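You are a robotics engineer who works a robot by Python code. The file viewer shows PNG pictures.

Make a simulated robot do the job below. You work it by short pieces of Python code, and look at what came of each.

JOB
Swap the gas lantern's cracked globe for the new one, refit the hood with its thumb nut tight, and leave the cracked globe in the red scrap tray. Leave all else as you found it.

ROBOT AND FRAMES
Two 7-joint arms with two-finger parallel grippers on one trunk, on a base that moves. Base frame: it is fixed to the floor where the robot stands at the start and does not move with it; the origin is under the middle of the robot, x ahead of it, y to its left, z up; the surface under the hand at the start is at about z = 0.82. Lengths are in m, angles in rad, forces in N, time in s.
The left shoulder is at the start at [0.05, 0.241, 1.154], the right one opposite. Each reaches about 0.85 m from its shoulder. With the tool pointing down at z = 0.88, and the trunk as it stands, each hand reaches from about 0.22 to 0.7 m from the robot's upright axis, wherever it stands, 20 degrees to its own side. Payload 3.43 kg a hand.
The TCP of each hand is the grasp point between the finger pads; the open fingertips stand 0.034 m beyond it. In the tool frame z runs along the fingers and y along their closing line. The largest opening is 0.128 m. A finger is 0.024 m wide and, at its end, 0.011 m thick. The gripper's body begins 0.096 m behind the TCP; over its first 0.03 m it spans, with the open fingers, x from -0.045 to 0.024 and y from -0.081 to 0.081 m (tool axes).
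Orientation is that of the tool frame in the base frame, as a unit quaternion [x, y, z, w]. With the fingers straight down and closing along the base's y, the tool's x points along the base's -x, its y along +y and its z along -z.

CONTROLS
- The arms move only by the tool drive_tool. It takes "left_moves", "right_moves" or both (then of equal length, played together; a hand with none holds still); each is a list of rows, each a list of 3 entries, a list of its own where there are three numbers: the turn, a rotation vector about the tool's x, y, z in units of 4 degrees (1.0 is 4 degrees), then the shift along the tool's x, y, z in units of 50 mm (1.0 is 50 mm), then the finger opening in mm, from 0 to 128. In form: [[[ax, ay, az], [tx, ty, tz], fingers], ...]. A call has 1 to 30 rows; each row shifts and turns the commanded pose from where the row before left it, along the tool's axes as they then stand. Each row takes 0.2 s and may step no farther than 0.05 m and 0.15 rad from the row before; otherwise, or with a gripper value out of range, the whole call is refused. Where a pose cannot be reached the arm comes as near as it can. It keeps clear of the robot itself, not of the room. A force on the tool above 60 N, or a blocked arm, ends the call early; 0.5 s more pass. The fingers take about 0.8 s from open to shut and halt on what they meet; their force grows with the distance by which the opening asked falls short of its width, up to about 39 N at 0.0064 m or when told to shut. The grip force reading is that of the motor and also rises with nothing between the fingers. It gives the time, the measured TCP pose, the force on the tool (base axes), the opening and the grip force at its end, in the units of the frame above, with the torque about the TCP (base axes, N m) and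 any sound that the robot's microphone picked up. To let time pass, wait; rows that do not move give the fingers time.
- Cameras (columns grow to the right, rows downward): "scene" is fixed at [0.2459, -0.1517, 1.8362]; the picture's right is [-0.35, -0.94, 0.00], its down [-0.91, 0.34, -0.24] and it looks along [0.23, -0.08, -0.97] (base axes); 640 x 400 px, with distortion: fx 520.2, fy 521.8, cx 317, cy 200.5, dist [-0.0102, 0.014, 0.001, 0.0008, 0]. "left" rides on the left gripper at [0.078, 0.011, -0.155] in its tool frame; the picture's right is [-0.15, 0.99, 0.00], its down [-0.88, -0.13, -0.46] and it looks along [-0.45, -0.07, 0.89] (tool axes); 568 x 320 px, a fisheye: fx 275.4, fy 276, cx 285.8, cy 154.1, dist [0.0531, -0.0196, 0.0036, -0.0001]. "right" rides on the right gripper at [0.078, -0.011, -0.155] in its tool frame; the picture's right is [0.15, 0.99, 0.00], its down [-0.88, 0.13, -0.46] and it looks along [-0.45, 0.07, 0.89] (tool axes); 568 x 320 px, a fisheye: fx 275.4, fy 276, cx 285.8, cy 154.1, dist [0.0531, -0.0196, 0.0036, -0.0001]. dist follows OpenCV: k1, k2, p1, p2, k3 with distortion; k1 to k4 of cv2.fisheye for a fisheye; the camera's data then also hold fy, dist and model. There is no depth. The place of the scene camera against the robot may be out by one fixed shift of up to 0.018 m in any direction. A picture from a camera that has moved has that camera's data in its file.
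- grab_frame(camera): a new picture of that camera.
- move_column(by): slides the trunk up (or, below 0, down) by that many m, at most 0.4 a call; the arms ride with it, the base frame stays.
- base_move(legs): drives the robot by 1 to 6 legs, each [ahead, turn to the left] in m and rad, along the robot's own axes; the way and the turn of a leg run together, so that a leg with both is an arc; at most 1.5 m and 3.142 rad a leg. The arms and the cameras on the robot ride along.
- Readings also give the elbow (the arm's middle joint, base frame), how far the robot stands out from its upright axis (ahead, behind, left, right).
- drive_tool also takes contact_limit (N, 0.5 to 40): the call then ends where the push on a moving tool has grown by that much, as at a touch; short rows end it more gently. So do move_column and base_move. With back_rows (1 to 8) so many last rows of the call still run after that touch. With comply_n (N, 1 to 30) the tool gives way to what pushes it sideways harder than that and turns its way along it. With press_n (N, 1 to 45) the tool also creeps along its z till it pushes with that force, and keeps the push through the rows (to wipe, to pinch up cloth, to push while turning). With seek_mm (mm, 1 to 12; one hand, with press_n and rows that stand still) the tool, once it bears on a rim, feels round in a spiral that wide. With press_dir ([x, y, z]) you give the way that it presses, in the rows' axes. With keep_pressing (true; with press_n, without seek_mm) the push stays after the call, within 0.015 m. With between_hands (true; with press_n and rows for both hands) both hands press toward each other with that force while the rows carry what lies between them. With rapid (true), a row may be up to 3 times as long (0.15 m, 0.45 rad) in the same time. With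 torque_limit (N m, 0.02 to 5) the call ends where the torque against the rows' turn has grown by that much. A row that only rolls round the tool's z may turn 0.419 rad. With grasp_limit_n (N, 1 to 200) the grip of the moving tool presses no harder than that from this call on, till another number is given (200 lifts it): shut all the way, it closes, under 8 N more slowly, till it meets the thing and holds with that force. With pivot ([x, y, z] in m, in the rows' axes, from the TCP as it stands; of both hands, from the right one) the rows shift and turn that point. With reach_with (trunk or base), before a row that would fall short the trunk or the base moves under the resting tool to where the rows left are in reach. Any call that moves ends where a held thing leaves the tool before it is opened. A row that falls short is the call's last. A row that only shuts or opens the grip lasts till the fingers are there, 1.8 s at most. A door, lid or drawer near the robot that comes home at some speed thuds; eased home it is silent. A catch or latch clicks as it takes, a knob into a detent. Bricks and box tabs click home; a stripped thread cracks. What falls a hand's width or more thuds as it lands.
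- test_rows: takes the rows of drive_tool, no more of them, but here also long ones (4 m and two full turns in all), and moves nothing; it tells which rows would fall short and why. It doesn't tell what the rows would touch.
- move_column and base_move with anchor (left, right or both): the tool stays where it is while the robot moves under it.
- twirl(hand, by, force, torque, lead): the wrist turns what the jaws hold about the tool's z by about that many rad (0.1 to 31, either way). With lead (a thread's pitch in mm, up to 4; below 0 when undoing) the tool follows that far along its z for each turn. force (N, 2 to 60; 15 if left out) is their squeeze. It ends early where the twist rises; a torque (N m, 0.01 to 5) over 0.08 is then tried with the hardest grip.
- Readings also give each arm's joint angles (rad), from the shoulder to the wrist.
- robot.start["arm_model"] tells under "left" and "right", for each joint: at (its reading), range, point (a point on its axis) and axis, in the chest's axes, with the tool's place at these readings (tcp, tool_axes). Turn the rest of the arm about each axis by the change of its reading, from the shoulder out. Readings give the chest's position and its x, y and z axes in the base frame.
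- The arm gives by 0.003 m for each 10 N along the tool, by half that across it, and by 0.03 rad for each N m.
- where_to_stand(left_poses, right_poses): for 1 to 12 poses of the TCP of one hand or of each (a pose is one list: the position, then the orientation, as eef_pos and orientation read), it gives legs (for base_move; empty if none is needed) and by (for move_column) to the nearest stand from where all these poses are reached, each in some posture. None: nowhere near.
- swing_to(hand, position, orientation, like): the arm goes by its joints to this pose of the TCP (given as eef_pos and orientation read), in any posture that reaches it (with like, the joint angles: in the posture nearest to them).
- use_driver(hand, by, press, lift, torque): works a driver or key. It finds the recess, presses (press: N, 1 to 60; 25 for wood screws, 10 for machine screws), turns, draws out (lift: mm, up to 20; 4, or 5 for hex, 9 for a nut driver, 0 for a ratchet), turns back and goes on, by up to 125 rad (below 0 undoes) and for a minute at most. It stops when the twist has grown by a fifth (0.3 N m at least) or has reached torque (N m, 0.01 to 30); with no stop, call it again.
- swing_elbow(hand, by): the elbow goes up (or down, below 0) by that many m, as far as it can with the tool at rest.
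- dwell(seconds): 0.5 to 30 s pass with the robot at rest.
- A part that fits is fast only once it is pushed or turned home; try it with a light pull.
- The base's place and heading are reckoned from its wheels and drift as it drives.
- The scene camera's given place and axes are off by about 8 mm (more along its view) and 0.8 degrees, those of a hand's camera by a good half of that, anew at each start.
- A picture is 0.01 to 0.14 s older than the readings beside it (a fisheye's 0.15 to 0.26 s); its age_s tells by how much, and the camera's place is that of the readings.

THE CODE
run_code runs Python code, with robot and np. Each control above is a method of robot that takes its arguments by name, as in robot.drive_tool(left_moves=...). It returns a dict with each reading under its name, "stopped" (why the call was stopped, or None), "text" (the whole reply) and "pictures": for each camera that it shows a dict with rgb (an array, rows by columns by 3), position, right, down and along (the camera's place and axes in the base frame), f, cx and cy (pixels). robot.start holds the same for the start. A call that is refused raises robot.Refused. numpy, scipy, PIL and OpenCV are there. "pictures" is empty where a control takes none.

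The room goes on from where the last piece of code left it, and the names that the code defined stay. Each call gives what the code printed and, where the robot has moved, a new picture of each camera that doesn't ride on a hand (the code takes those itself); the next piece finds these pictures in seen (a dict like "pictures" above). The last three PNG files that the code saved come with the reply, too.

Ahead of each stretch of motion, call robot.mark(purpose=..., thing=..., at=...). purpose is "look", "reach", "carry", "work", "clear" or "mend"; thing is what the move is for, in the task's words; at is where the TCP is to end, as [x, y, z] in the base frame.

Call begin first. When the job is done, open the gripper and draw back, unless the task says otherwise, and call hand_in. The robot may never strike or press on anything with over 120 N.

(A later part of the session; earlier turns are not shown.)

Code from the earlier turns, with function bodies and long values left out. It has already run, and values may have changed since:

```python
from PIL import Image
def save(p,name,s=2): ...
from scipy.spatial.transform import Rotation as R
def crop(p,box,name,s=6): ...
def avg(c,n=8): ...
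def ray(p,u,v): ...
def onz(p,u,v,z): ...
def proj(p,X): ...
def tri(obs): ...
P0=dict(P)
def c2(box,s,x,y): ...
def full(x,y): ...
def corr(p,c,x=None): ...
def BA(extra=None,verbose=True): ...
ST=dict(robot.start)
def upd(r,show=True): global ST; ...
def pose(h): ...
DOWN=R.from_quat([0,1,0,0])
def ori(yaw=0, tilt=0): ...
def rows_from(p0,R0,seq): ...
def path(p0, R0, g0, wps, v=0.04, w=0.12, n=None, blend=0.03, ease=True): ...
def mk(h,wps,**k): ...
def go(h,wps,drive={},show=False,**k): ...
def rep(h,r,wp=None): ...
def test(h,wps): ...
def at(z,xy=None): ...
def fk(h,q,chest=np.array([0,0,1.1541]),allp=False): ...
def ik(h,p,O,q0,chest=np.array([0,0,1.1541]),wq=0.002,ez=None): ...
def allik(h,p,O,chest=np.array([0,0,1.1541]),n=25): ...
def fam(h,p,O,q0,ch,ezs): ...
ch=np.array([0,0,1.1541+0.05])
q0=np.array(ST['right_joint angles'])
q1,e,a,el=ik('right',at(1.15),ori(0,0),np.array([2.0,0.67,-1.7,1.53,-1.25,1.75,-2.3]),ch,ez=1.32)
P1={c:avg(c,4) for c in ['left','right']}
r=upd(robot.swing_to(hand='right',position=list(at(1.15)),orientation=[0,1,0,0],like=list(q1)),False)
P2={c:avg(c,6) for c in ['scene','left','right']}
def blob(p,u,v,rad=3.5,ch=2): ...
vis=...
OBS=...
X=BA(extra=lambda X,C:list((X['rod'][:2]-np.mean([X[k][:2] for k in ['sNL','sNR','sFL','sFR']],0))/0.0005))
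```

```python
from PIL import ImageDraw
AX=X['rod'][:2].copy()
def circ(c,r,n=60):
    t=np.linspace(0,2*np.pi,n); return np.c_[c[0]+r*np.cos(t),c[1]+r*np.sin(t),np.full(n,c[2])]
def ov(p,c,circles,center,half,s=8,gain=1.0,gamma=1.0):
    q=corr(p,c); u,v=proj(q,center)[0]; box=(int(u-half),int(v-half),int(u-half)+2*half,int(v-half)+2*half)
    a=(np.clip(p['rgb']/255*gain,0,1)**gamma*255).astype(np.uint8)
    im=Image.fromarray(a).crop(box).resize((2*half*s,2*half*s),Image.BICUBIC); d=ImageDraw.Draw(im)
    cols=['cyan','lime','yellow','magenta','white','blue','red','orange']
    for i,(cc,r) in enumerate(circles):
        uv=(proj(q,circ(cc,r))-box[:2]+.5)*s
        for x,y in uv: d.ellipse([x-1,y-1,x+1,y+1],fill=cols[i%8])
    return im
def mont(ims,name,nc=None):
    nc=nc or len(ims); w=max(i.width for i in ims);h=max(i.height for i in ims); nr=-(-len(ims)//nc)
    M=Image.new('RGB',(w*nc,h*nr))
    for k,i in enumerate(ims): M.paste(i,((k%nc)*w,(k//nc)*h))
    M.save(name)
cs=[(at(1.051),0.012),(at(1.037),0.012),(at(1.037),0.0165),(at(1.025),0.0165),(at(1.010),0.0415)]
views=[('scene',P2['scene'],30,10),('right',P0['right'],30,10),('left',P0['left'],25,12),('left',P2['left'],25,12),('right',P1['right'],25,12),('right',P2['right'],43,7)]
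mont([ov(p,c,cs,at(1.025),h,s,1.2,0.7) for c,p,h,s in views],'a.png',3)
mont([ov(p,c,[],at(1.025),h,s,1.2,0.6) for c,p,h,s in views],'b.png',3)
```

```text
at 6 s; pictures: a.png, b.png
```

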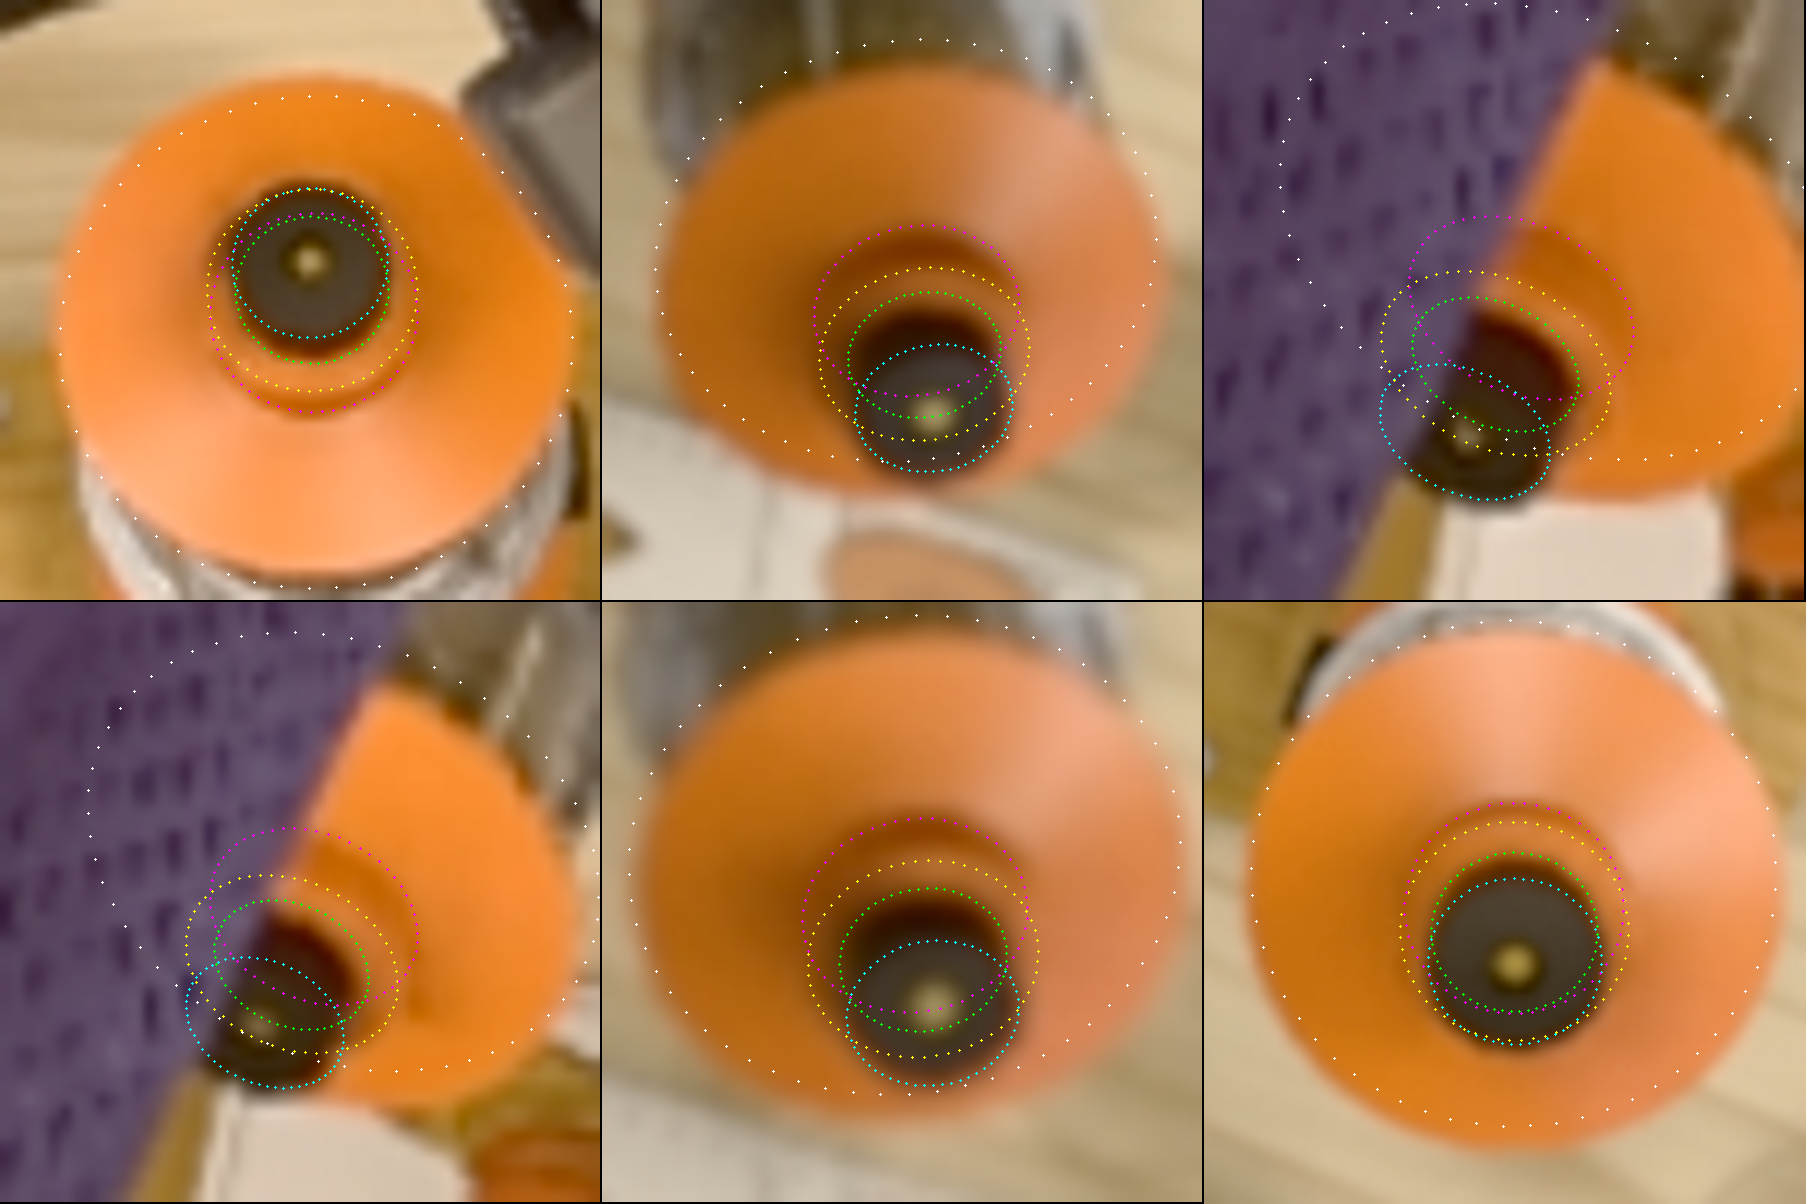

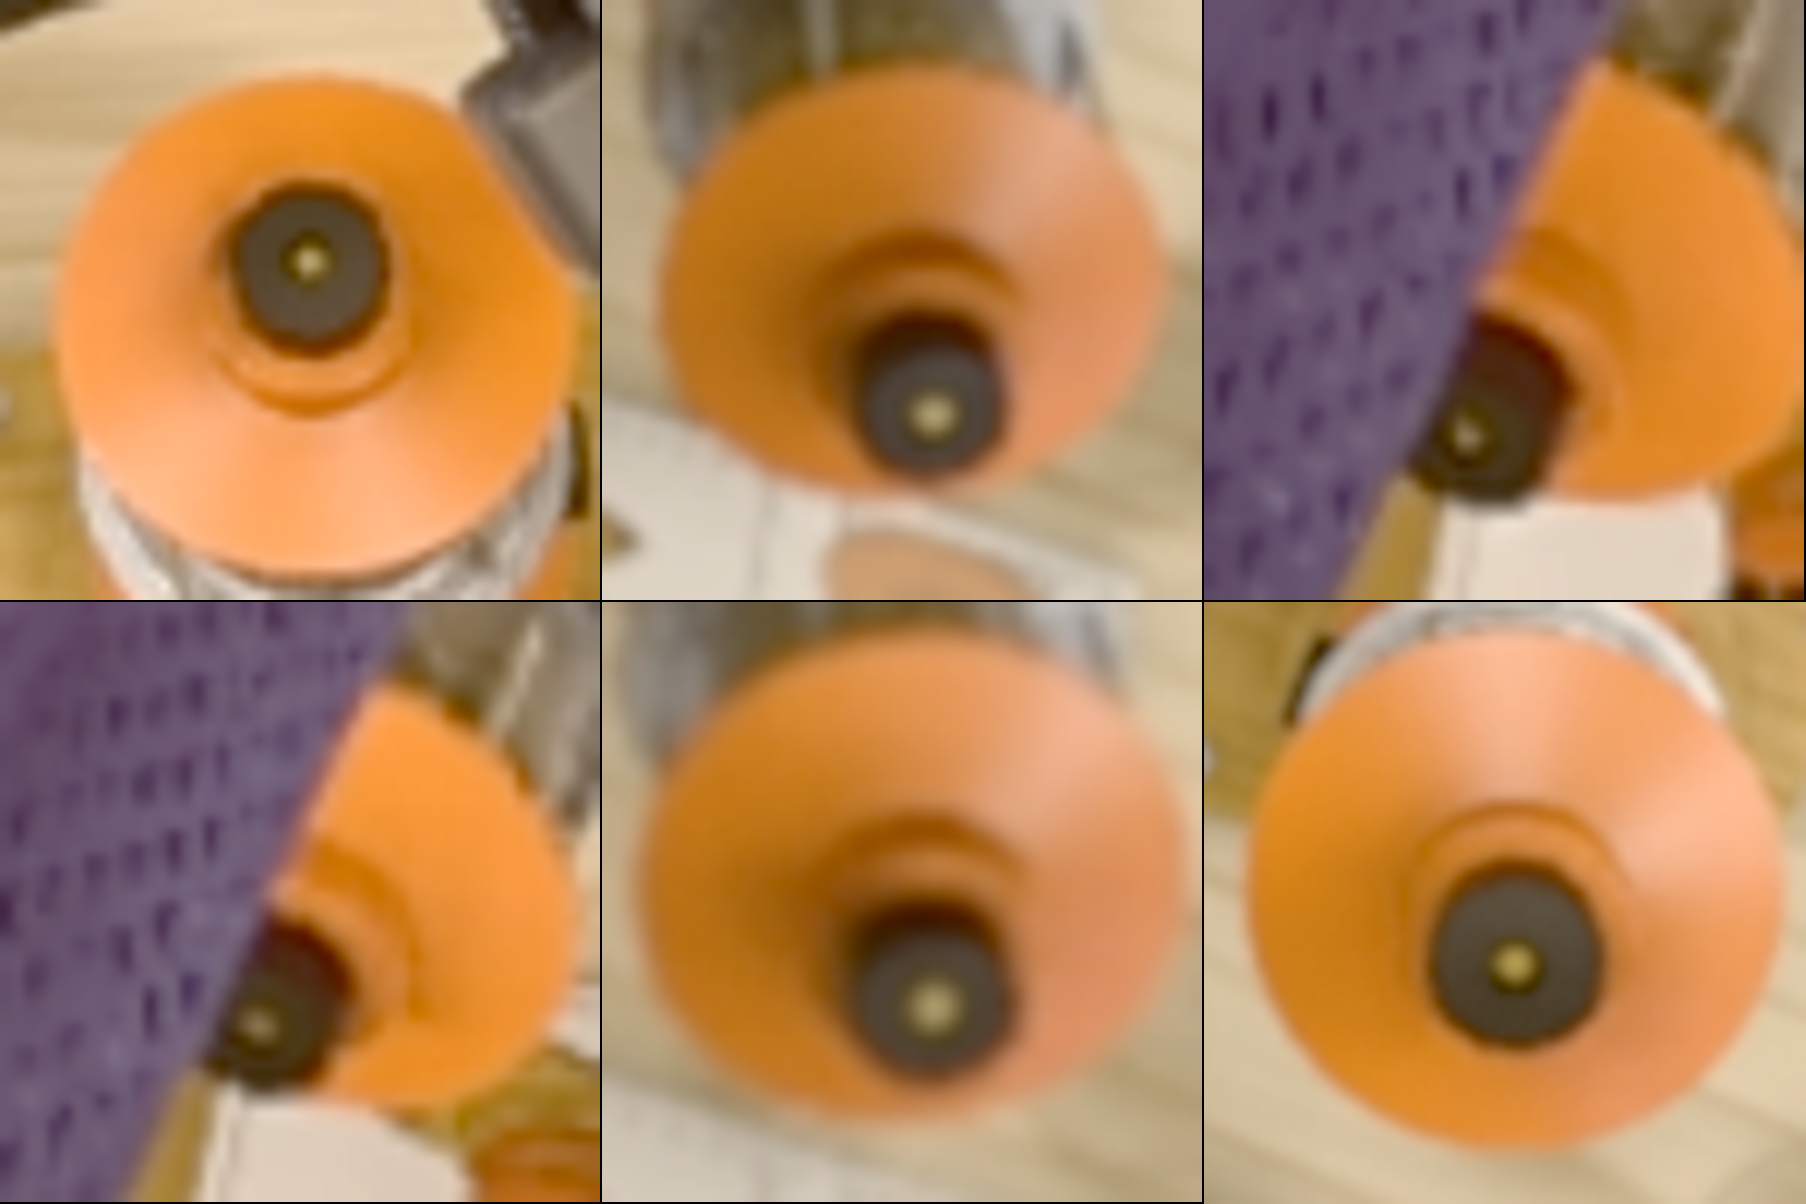

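```python
r=go('right',[(at(1.0765),ori(),42)],v=0.02)
P3={c:avg(c,6) for c in ['scene','left','right']}
cs=[(at(1.052),0.012),(at(1.040),0.012),(at(1.040),0.0165),(at(1.026),0.0165),(at(1.018),0.042)]
mont([ov(P3['right'],'right',cs,at(1.045),70,6,1.2,0.7),ov(P3['left'],'left',cs,at(1.045),35,12,1.2,0.7)],'a.png')
```

```text
right t 7.5 stop None pos [ 0.4891 -0.2136  1.0757] F [-0.1, -0.3, 0.2] T [-0.03, 0.01, 0.01] gap 0.042 grip 0.0 
   q [1.906, 0.721, -1.7, 1.607, -1.319, 1.656, -2.264] elbow [0.2851, -0.4324, 1.2826] chest [0.0001, -0.0002, 1.2038] ('err mm', array([ 0.5,  1. , -0.8]), 'deg', array([-0.23, -0.11,  0.34]))
   > right joints allow a turn about the tool's z of: [5.411, -0.698]
at 8 s; pictures: scene, a.png
```

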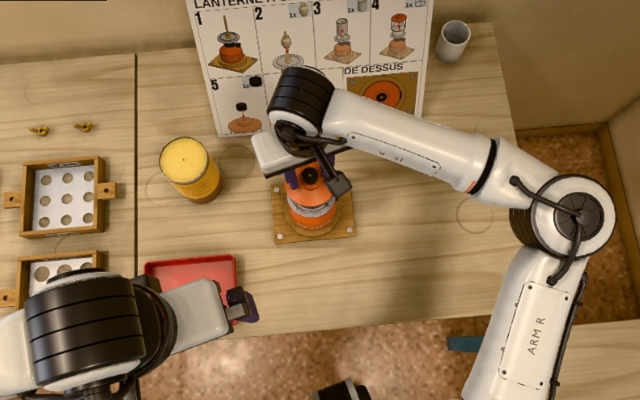

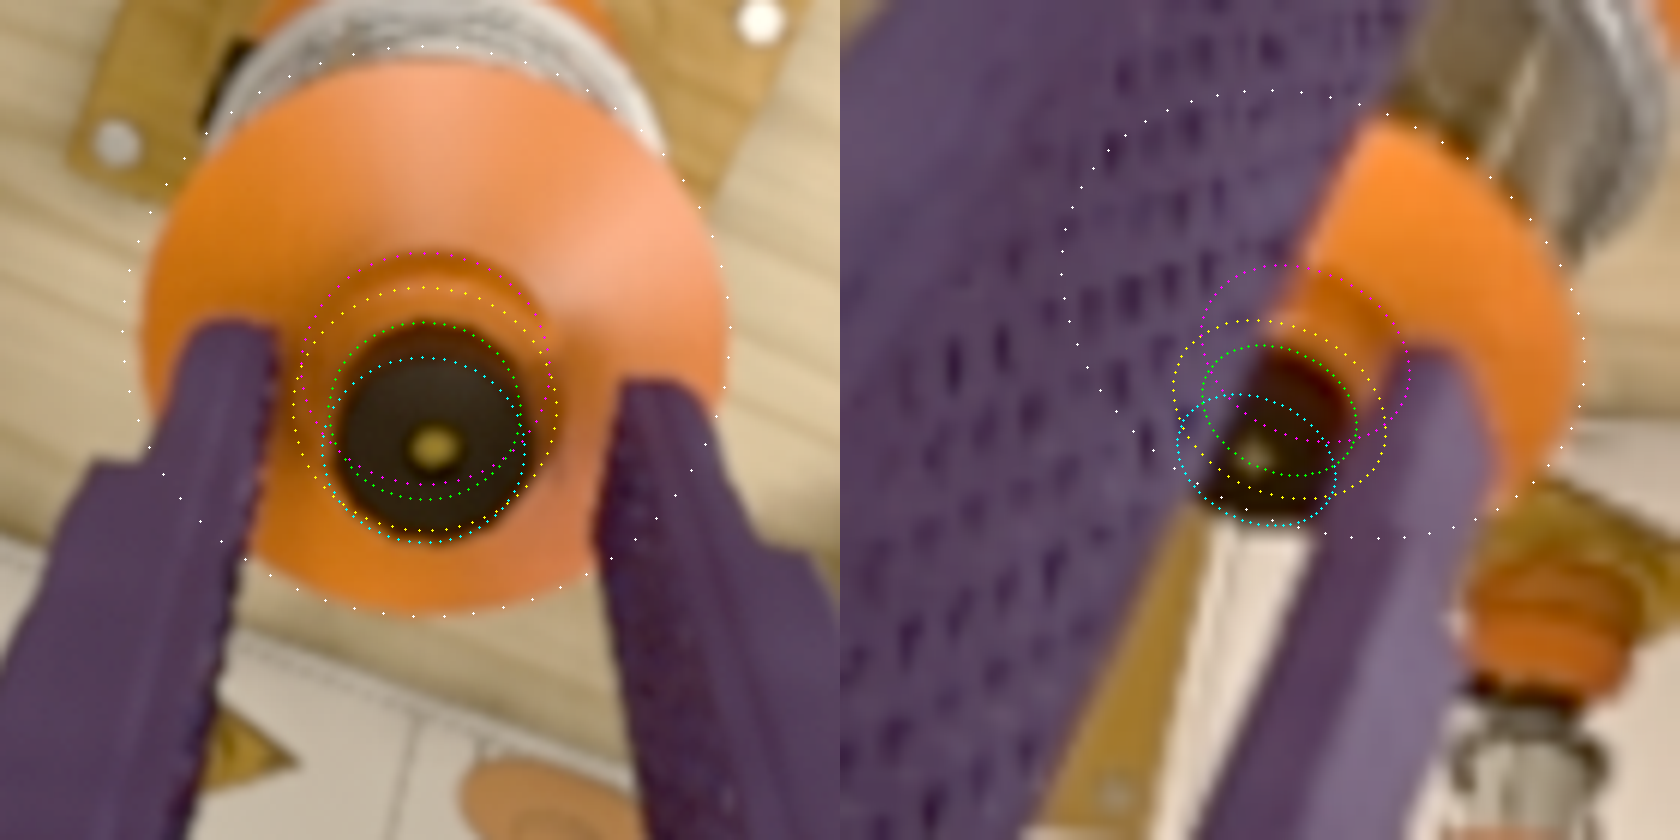

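```python
def fingerpts(h,gap=None,ps=None):
    p,O=ps or pose(h); g=ST[h+'_finger_gap'] if gap is None else gap; out=[]
    for s in(-1,1):
        for x in(-.012,.012):
            for z in np.linspace(0.034,-0.01,12): out.append([x,s*g/2,z])
        for x in np.linspace(-.012,.012,9): out.append([x,s*g/2,0.034])
        for y in np.linspace(0,.011,5): out.append([0.012,s*(g/2+y),0.034])
    return p+O.apply(out)
def ovp(p,c,groups,center,half,s=8,gain=1.2,gamma=0.7):
    q=corr(p,c); u,v=proj(q,center)[0]; box=(int(u-half),int(v-half),int(u-half)+2*half,int(v-half)+2*half)
    a=(np.clip(p['rgb']/255*gain,0,1)**gamma*255).astype(np.uint8)
    im=Image.fromarray(a).crop(box).resize((2*half*s,2*half*s),Image.BICUBIC); d=ImageDraw.Draw(im)
    cols=['cyan','lime','yellow','magenta','white','blue','red','orange']
    for i,G in enumerate(groups):
        for x,y in (proj(q,G)-box[:2]+.5)*s: d.ellipse([x-1.5,y-1.5,x+1.5,y+1.5],fill=cols[i%8])
    return im
p,O=pose('right')
G=[fingerpts('right'),p+O.apply([[0,0,z] for z in np.linspace(0.02,0.04,5)])]
mont([ovp(P3['right'],'right',G,at(1.045),50,9),ovp(P3['left'],'left',G,at(1.045),35,12)],'a.png')
mont([ovp(P3['scene'],'scene',G,at(1.045),40,10),ovp(P2['right'],'right',[fingerpts('right',0.128,(np.array([ 0.4894,-0.2167,1.1505]),R.from_rotvec(np.radians([-0.11,0,-0.23]))*DOWN))],at(1.12),110,4)],'b.png')
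```

```text
at 8 s; pictures: a.png, b.png
```

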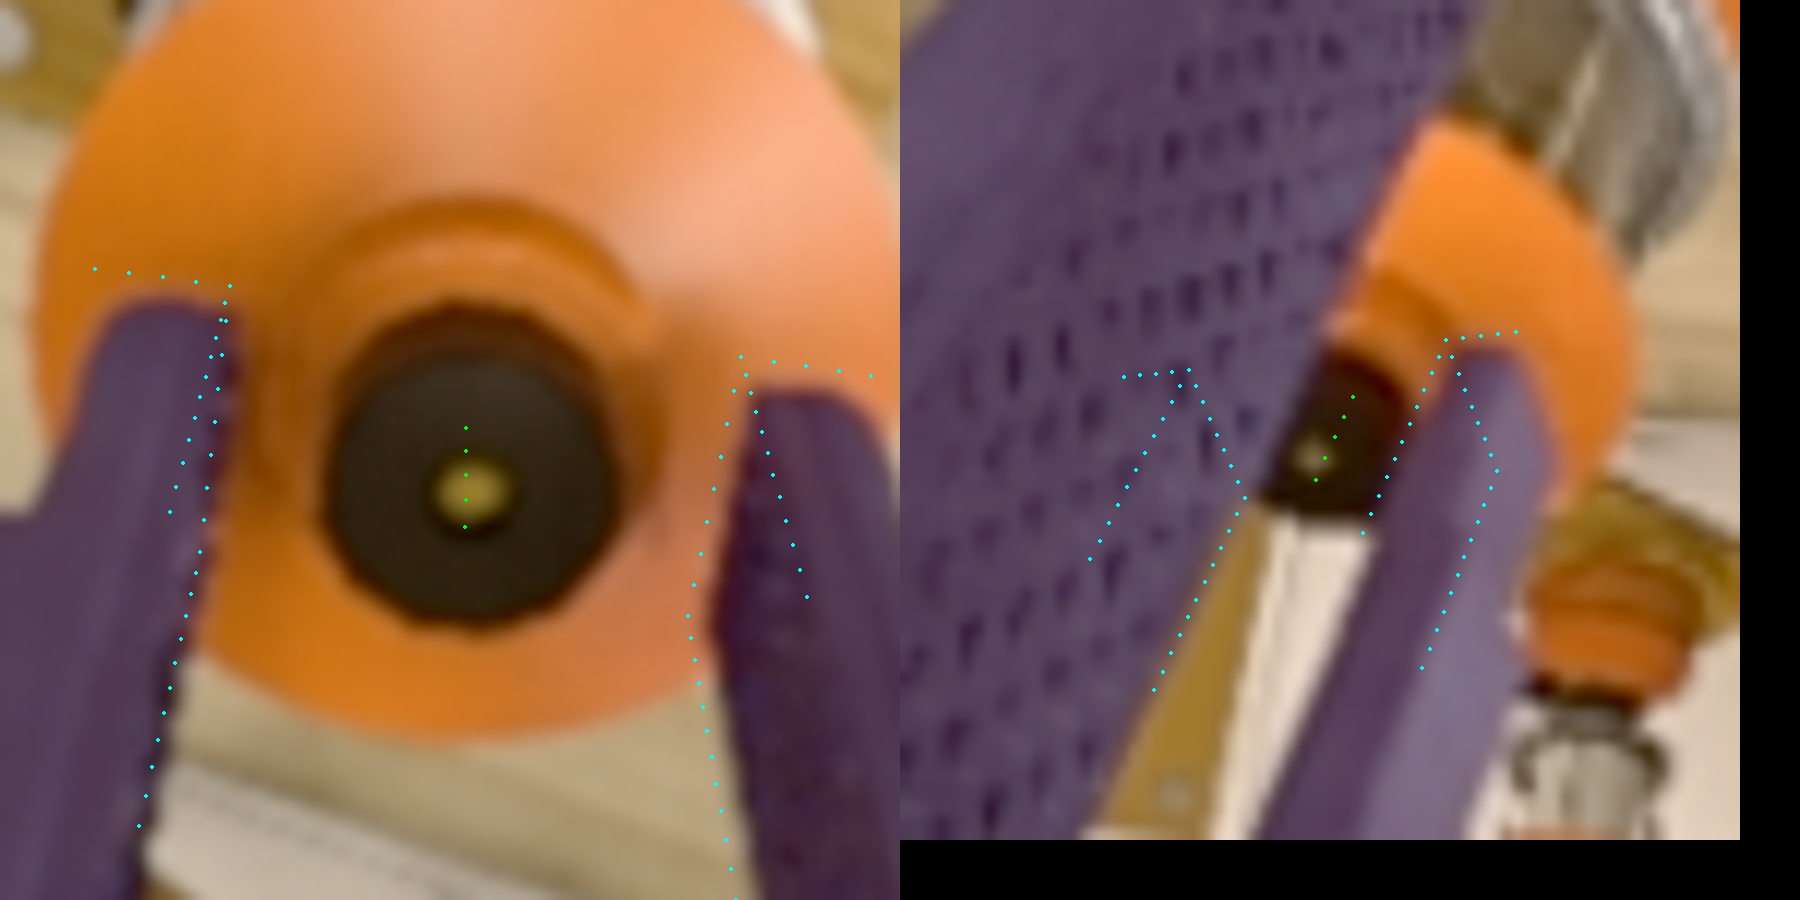

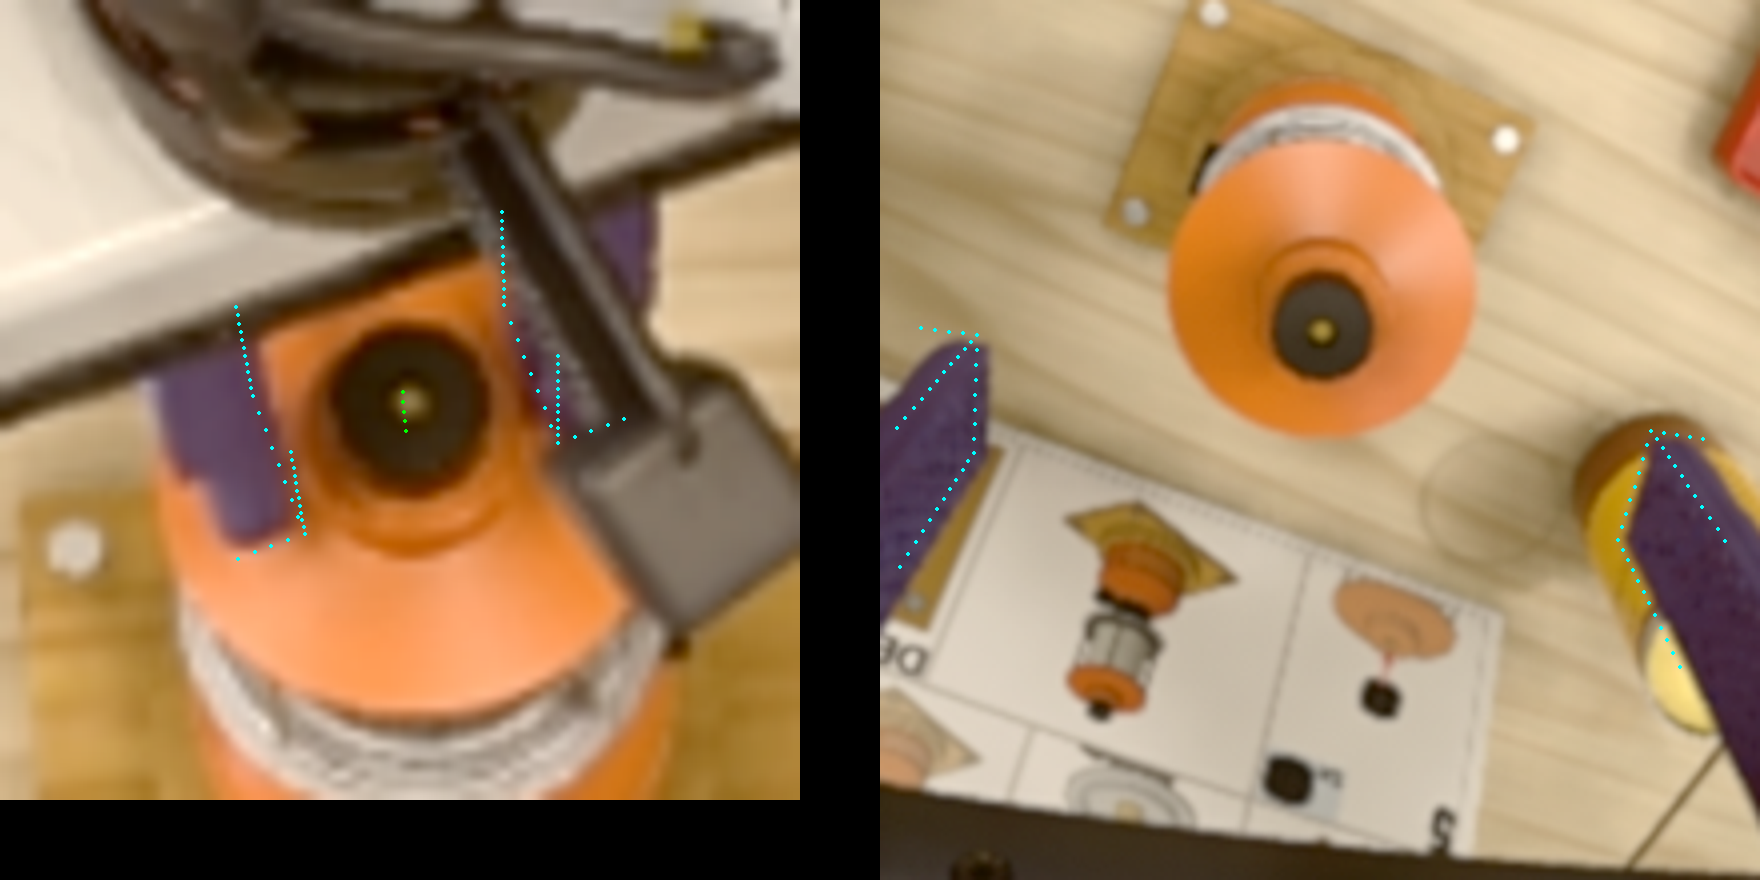

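```python
robot.mark(purpose='work',thing='thumb nut',at=list(at(1.083)))
r=upd(robot.twirl(hand='right',by=-31,force=20,torque=0.6,lead=-1.0))
P4={c:avg(c,6) for c in ['scene','left','right']}
p,O=pose('right')
G=[fingerpts('right'),circ(at(1.052),0.012),circ(at(1.040),0.012)]
mont([ovp(P4['right'],'right',G,at(1.045),60,7),ovp(P4['left'],'left',G,at(1.045),35,12)],'a.png')
```

```text
t: 10.1
left_eef_pos: [0.3044, -0.0162, 1.2606]
left_orientation: [-0.001, 1.0, -0.002, 0.0]
left_contact_force: [0.5, 0.5, 0.1]
left_mean force: [0.05, 0.16, -0.09]
left_wrist_torque: [-0.02, 0.02, -0.01]
left_finger_gap: 0.1283
left_grasp_force: 0.1
left_joint angles: [2.154, 0.127, -1.237, 1.543, -0.962, 1.932, -1.508]
left_elbow: [0.305, 0.2616, 1.377]
right_eef_pos: [0.4873, -0.215, 1.0773]
right_orientation: [-0.008, 1.0, 0.0, 0.003]
right_contact_force: [0.2, -1.4, 0.6]
right_mean force: [-0.28, -1.97, 0.4]
right_wrist_torque: [0.01, -0.02, 0.03]
right_finger_gap: 0.0246
right_grasp_force: 17.4
right_joint angles: [1.906, 0.728, -1.696, 1.614, -1.321, 1.656, -2.276]
right_elbow: [0.2792, -0.4331, 1.2819]
trunk travel left (down, up): [-0.375, 0.026]
robot x, y, heading: [0.0012, -0.0017, 0.002]
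stands out: [0.535, 0.28, 0.323, 0.499]
chest position: [-0.0, -0.0003, 1.2038]
chest axes: [[1.0, 0.0, 0.0], [0.0, 1.0, 0.0001], [0.0, -0.0001, 1.0]]
fingers rolled: 0.0
strokes: 0
stopped: the grip shut on nothing
at 10 s; pictures: scene, a.png
```

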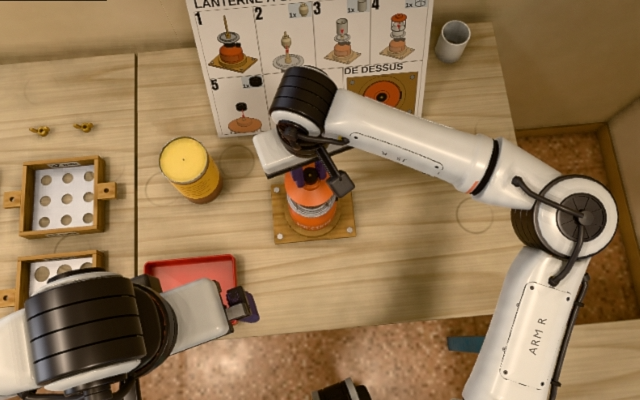

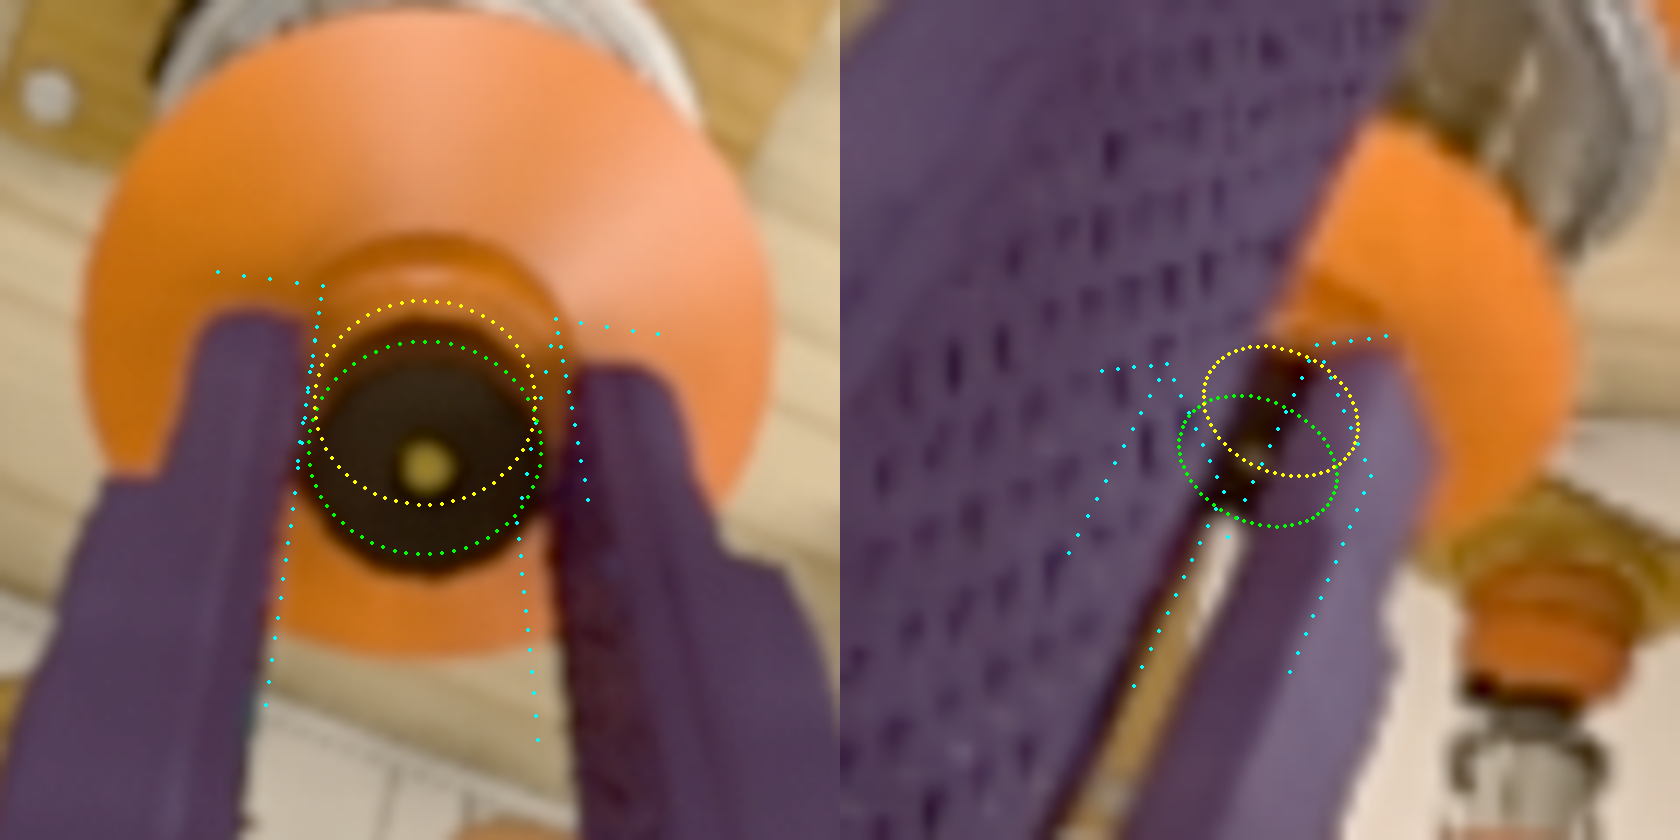

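```python
mont([ovp(P3['right'],'right',[],at(1.045),45,9,1.3,0.55),ovp(P4['right'],'right',[],at(1.045),45,9,1.3,0.55)],'a.png')
mont([ovp(P3['left'],'left',[],at(1.045),25,16,1.3,0.55),ovp(P4['left'],'left',[],at(1.045),25,16,1.3,0.55)],'b.png')
mont([ovp(P3['scene'],'scene',[],at(1.045),30,13,1.3,0.55),ovp(P4['scene'],'scene',[],at(1.045),30,13,1.3,0.55)],'c.png')
for PP in (P3,P4):
    u0,v0=proj(corr(PP['right'],'right'),X['rod'])[0]; print(u0,v0,blob(PP['right'],u0,v0,5,1),PP['right']['position'],PP['right']['along'])
```

```text
284.12332201486385 139.54933175782793 (285.94242947610826, 139.06735751295338) [ 0.41   -0.224   1.2317] [ 0.4505  0.0641 -0.8904]
286.20502949255035 138.54623021655067 (286.4967562557924, 141.2539388322521) [ 0.4091 -0.2271  1.2337] [ 0.4544  0.0727 -0.8878]
at 10 s; pictures: a.png, b.png, c.png
```

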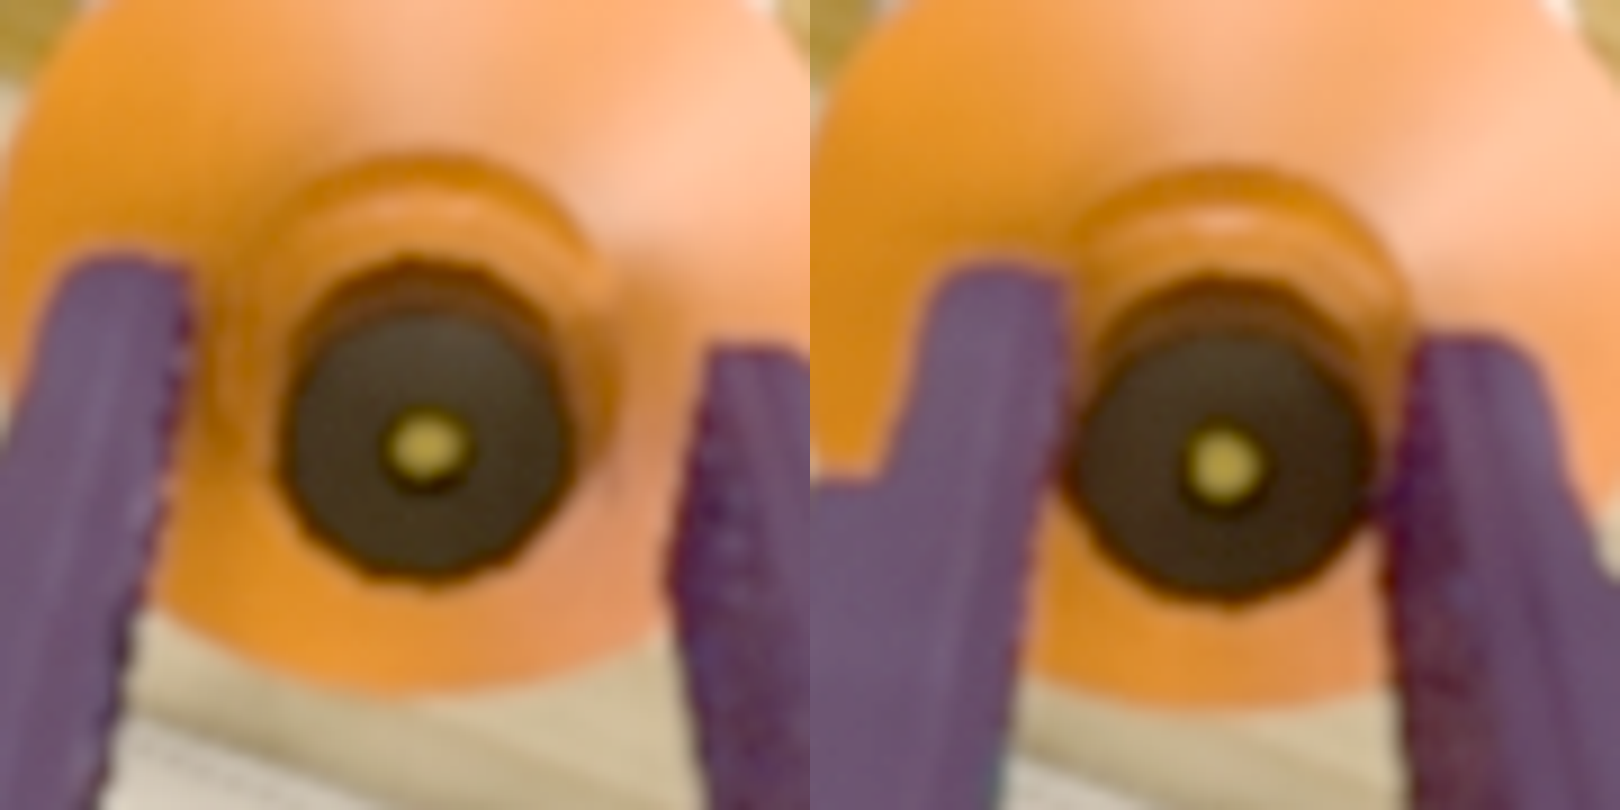

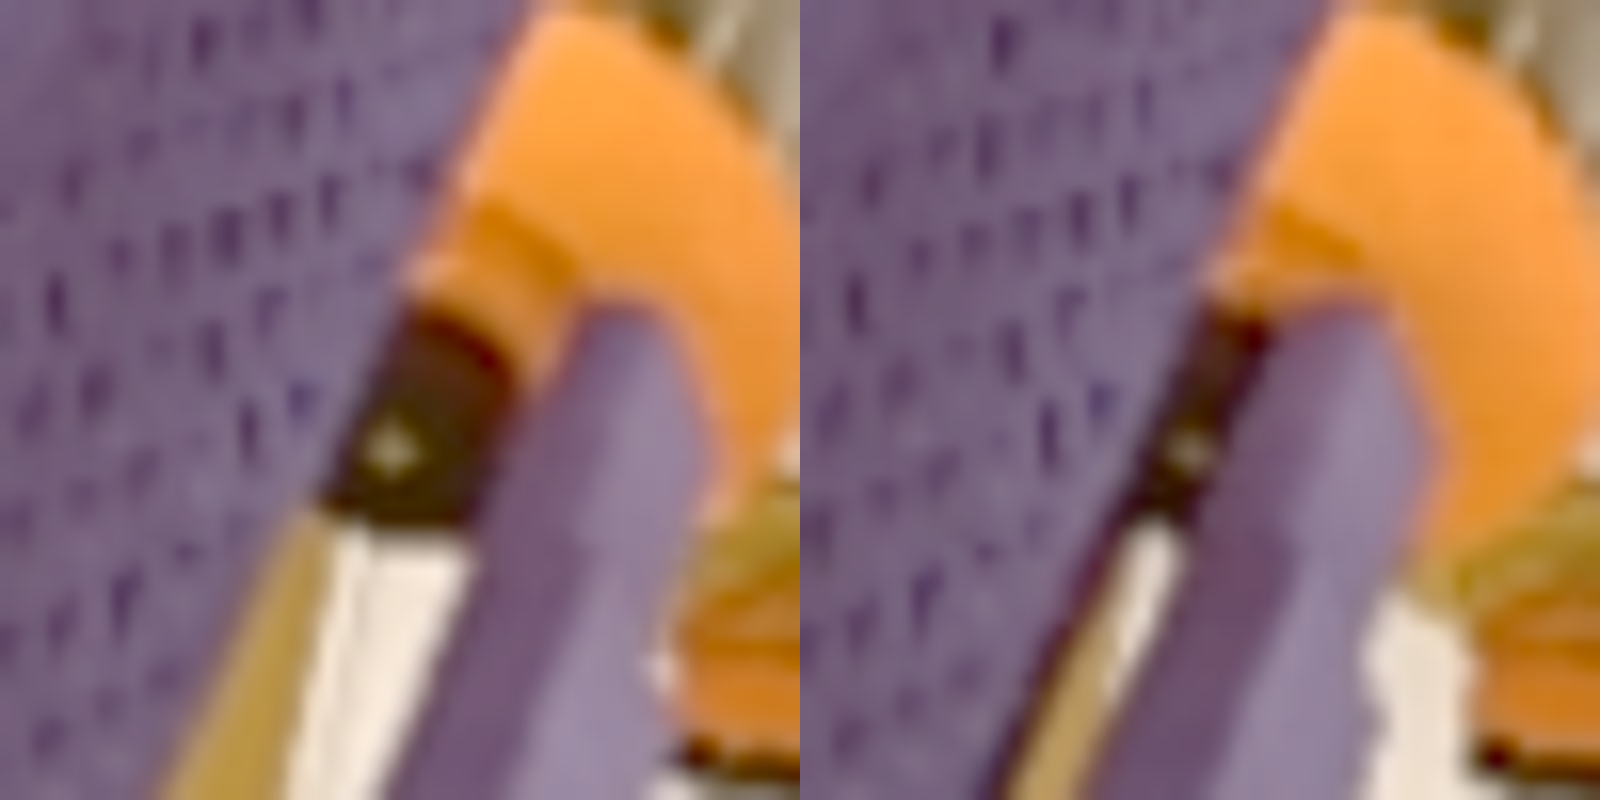

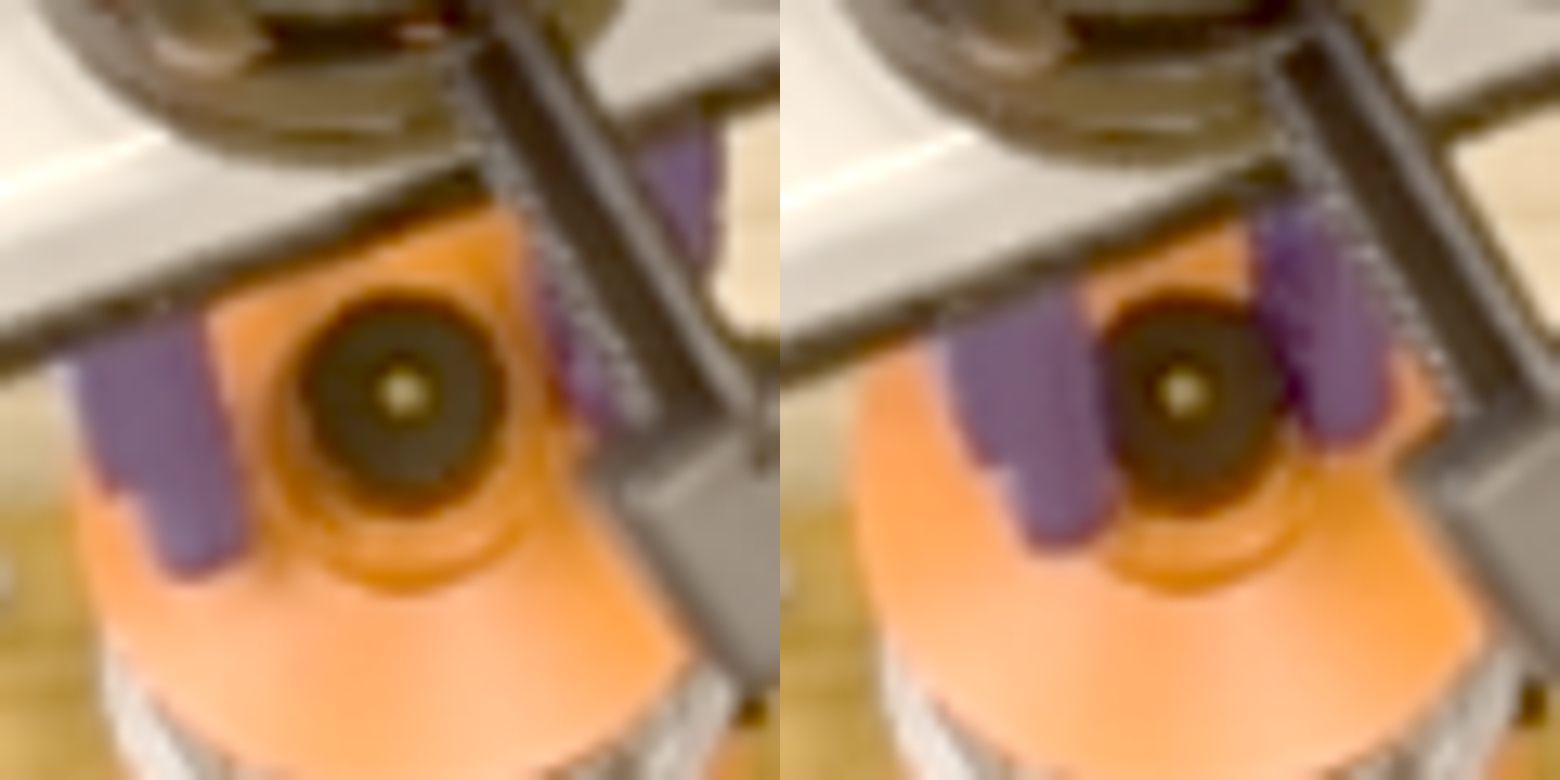

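```python
r=upd(robot.dwell(seconds=0.5),False); rep('right',r); print(r['right_mean force'])
P5={c:avg(c,6) for c in ['scene','left','right']}
print(P5['right']['age_s'],P4['right']['age_s'])
mont([ovp(P4['right'],'right',[],at(1.045),45,9,1.3,0.7),ovp(P5['right'],'right',[fingerpts('right')],at(1.045),45,9,1.3,0.7)],'a.png')
mont([ovp(P4['left'],'left',[],at(1.045),25,16,1.3,0.55),ovp(P5['left'],'left',[fingerpts('right')],at(1.045),25,16,1.3,0.55)],'b.png')
```

```text
right t 10.6 stop None pos [ 0.4873 -0.215   1.0773] F [0.4, 0.1, 0.7] T [0.0, -0.01, 0.01] gap 0.024 grip 38.5 
   q [1.906, 0.73, -1.696, 1.614, -1.321, 1.656, -2.276] elbow [0.2792, -0.4331, 1.2819] chest [-0.0, -0.0002, 1.2038] 
[-0.31, -0.44, 0.48]
0.255 0.243
at 11 s; pictures: scene, a.png, b.png
```

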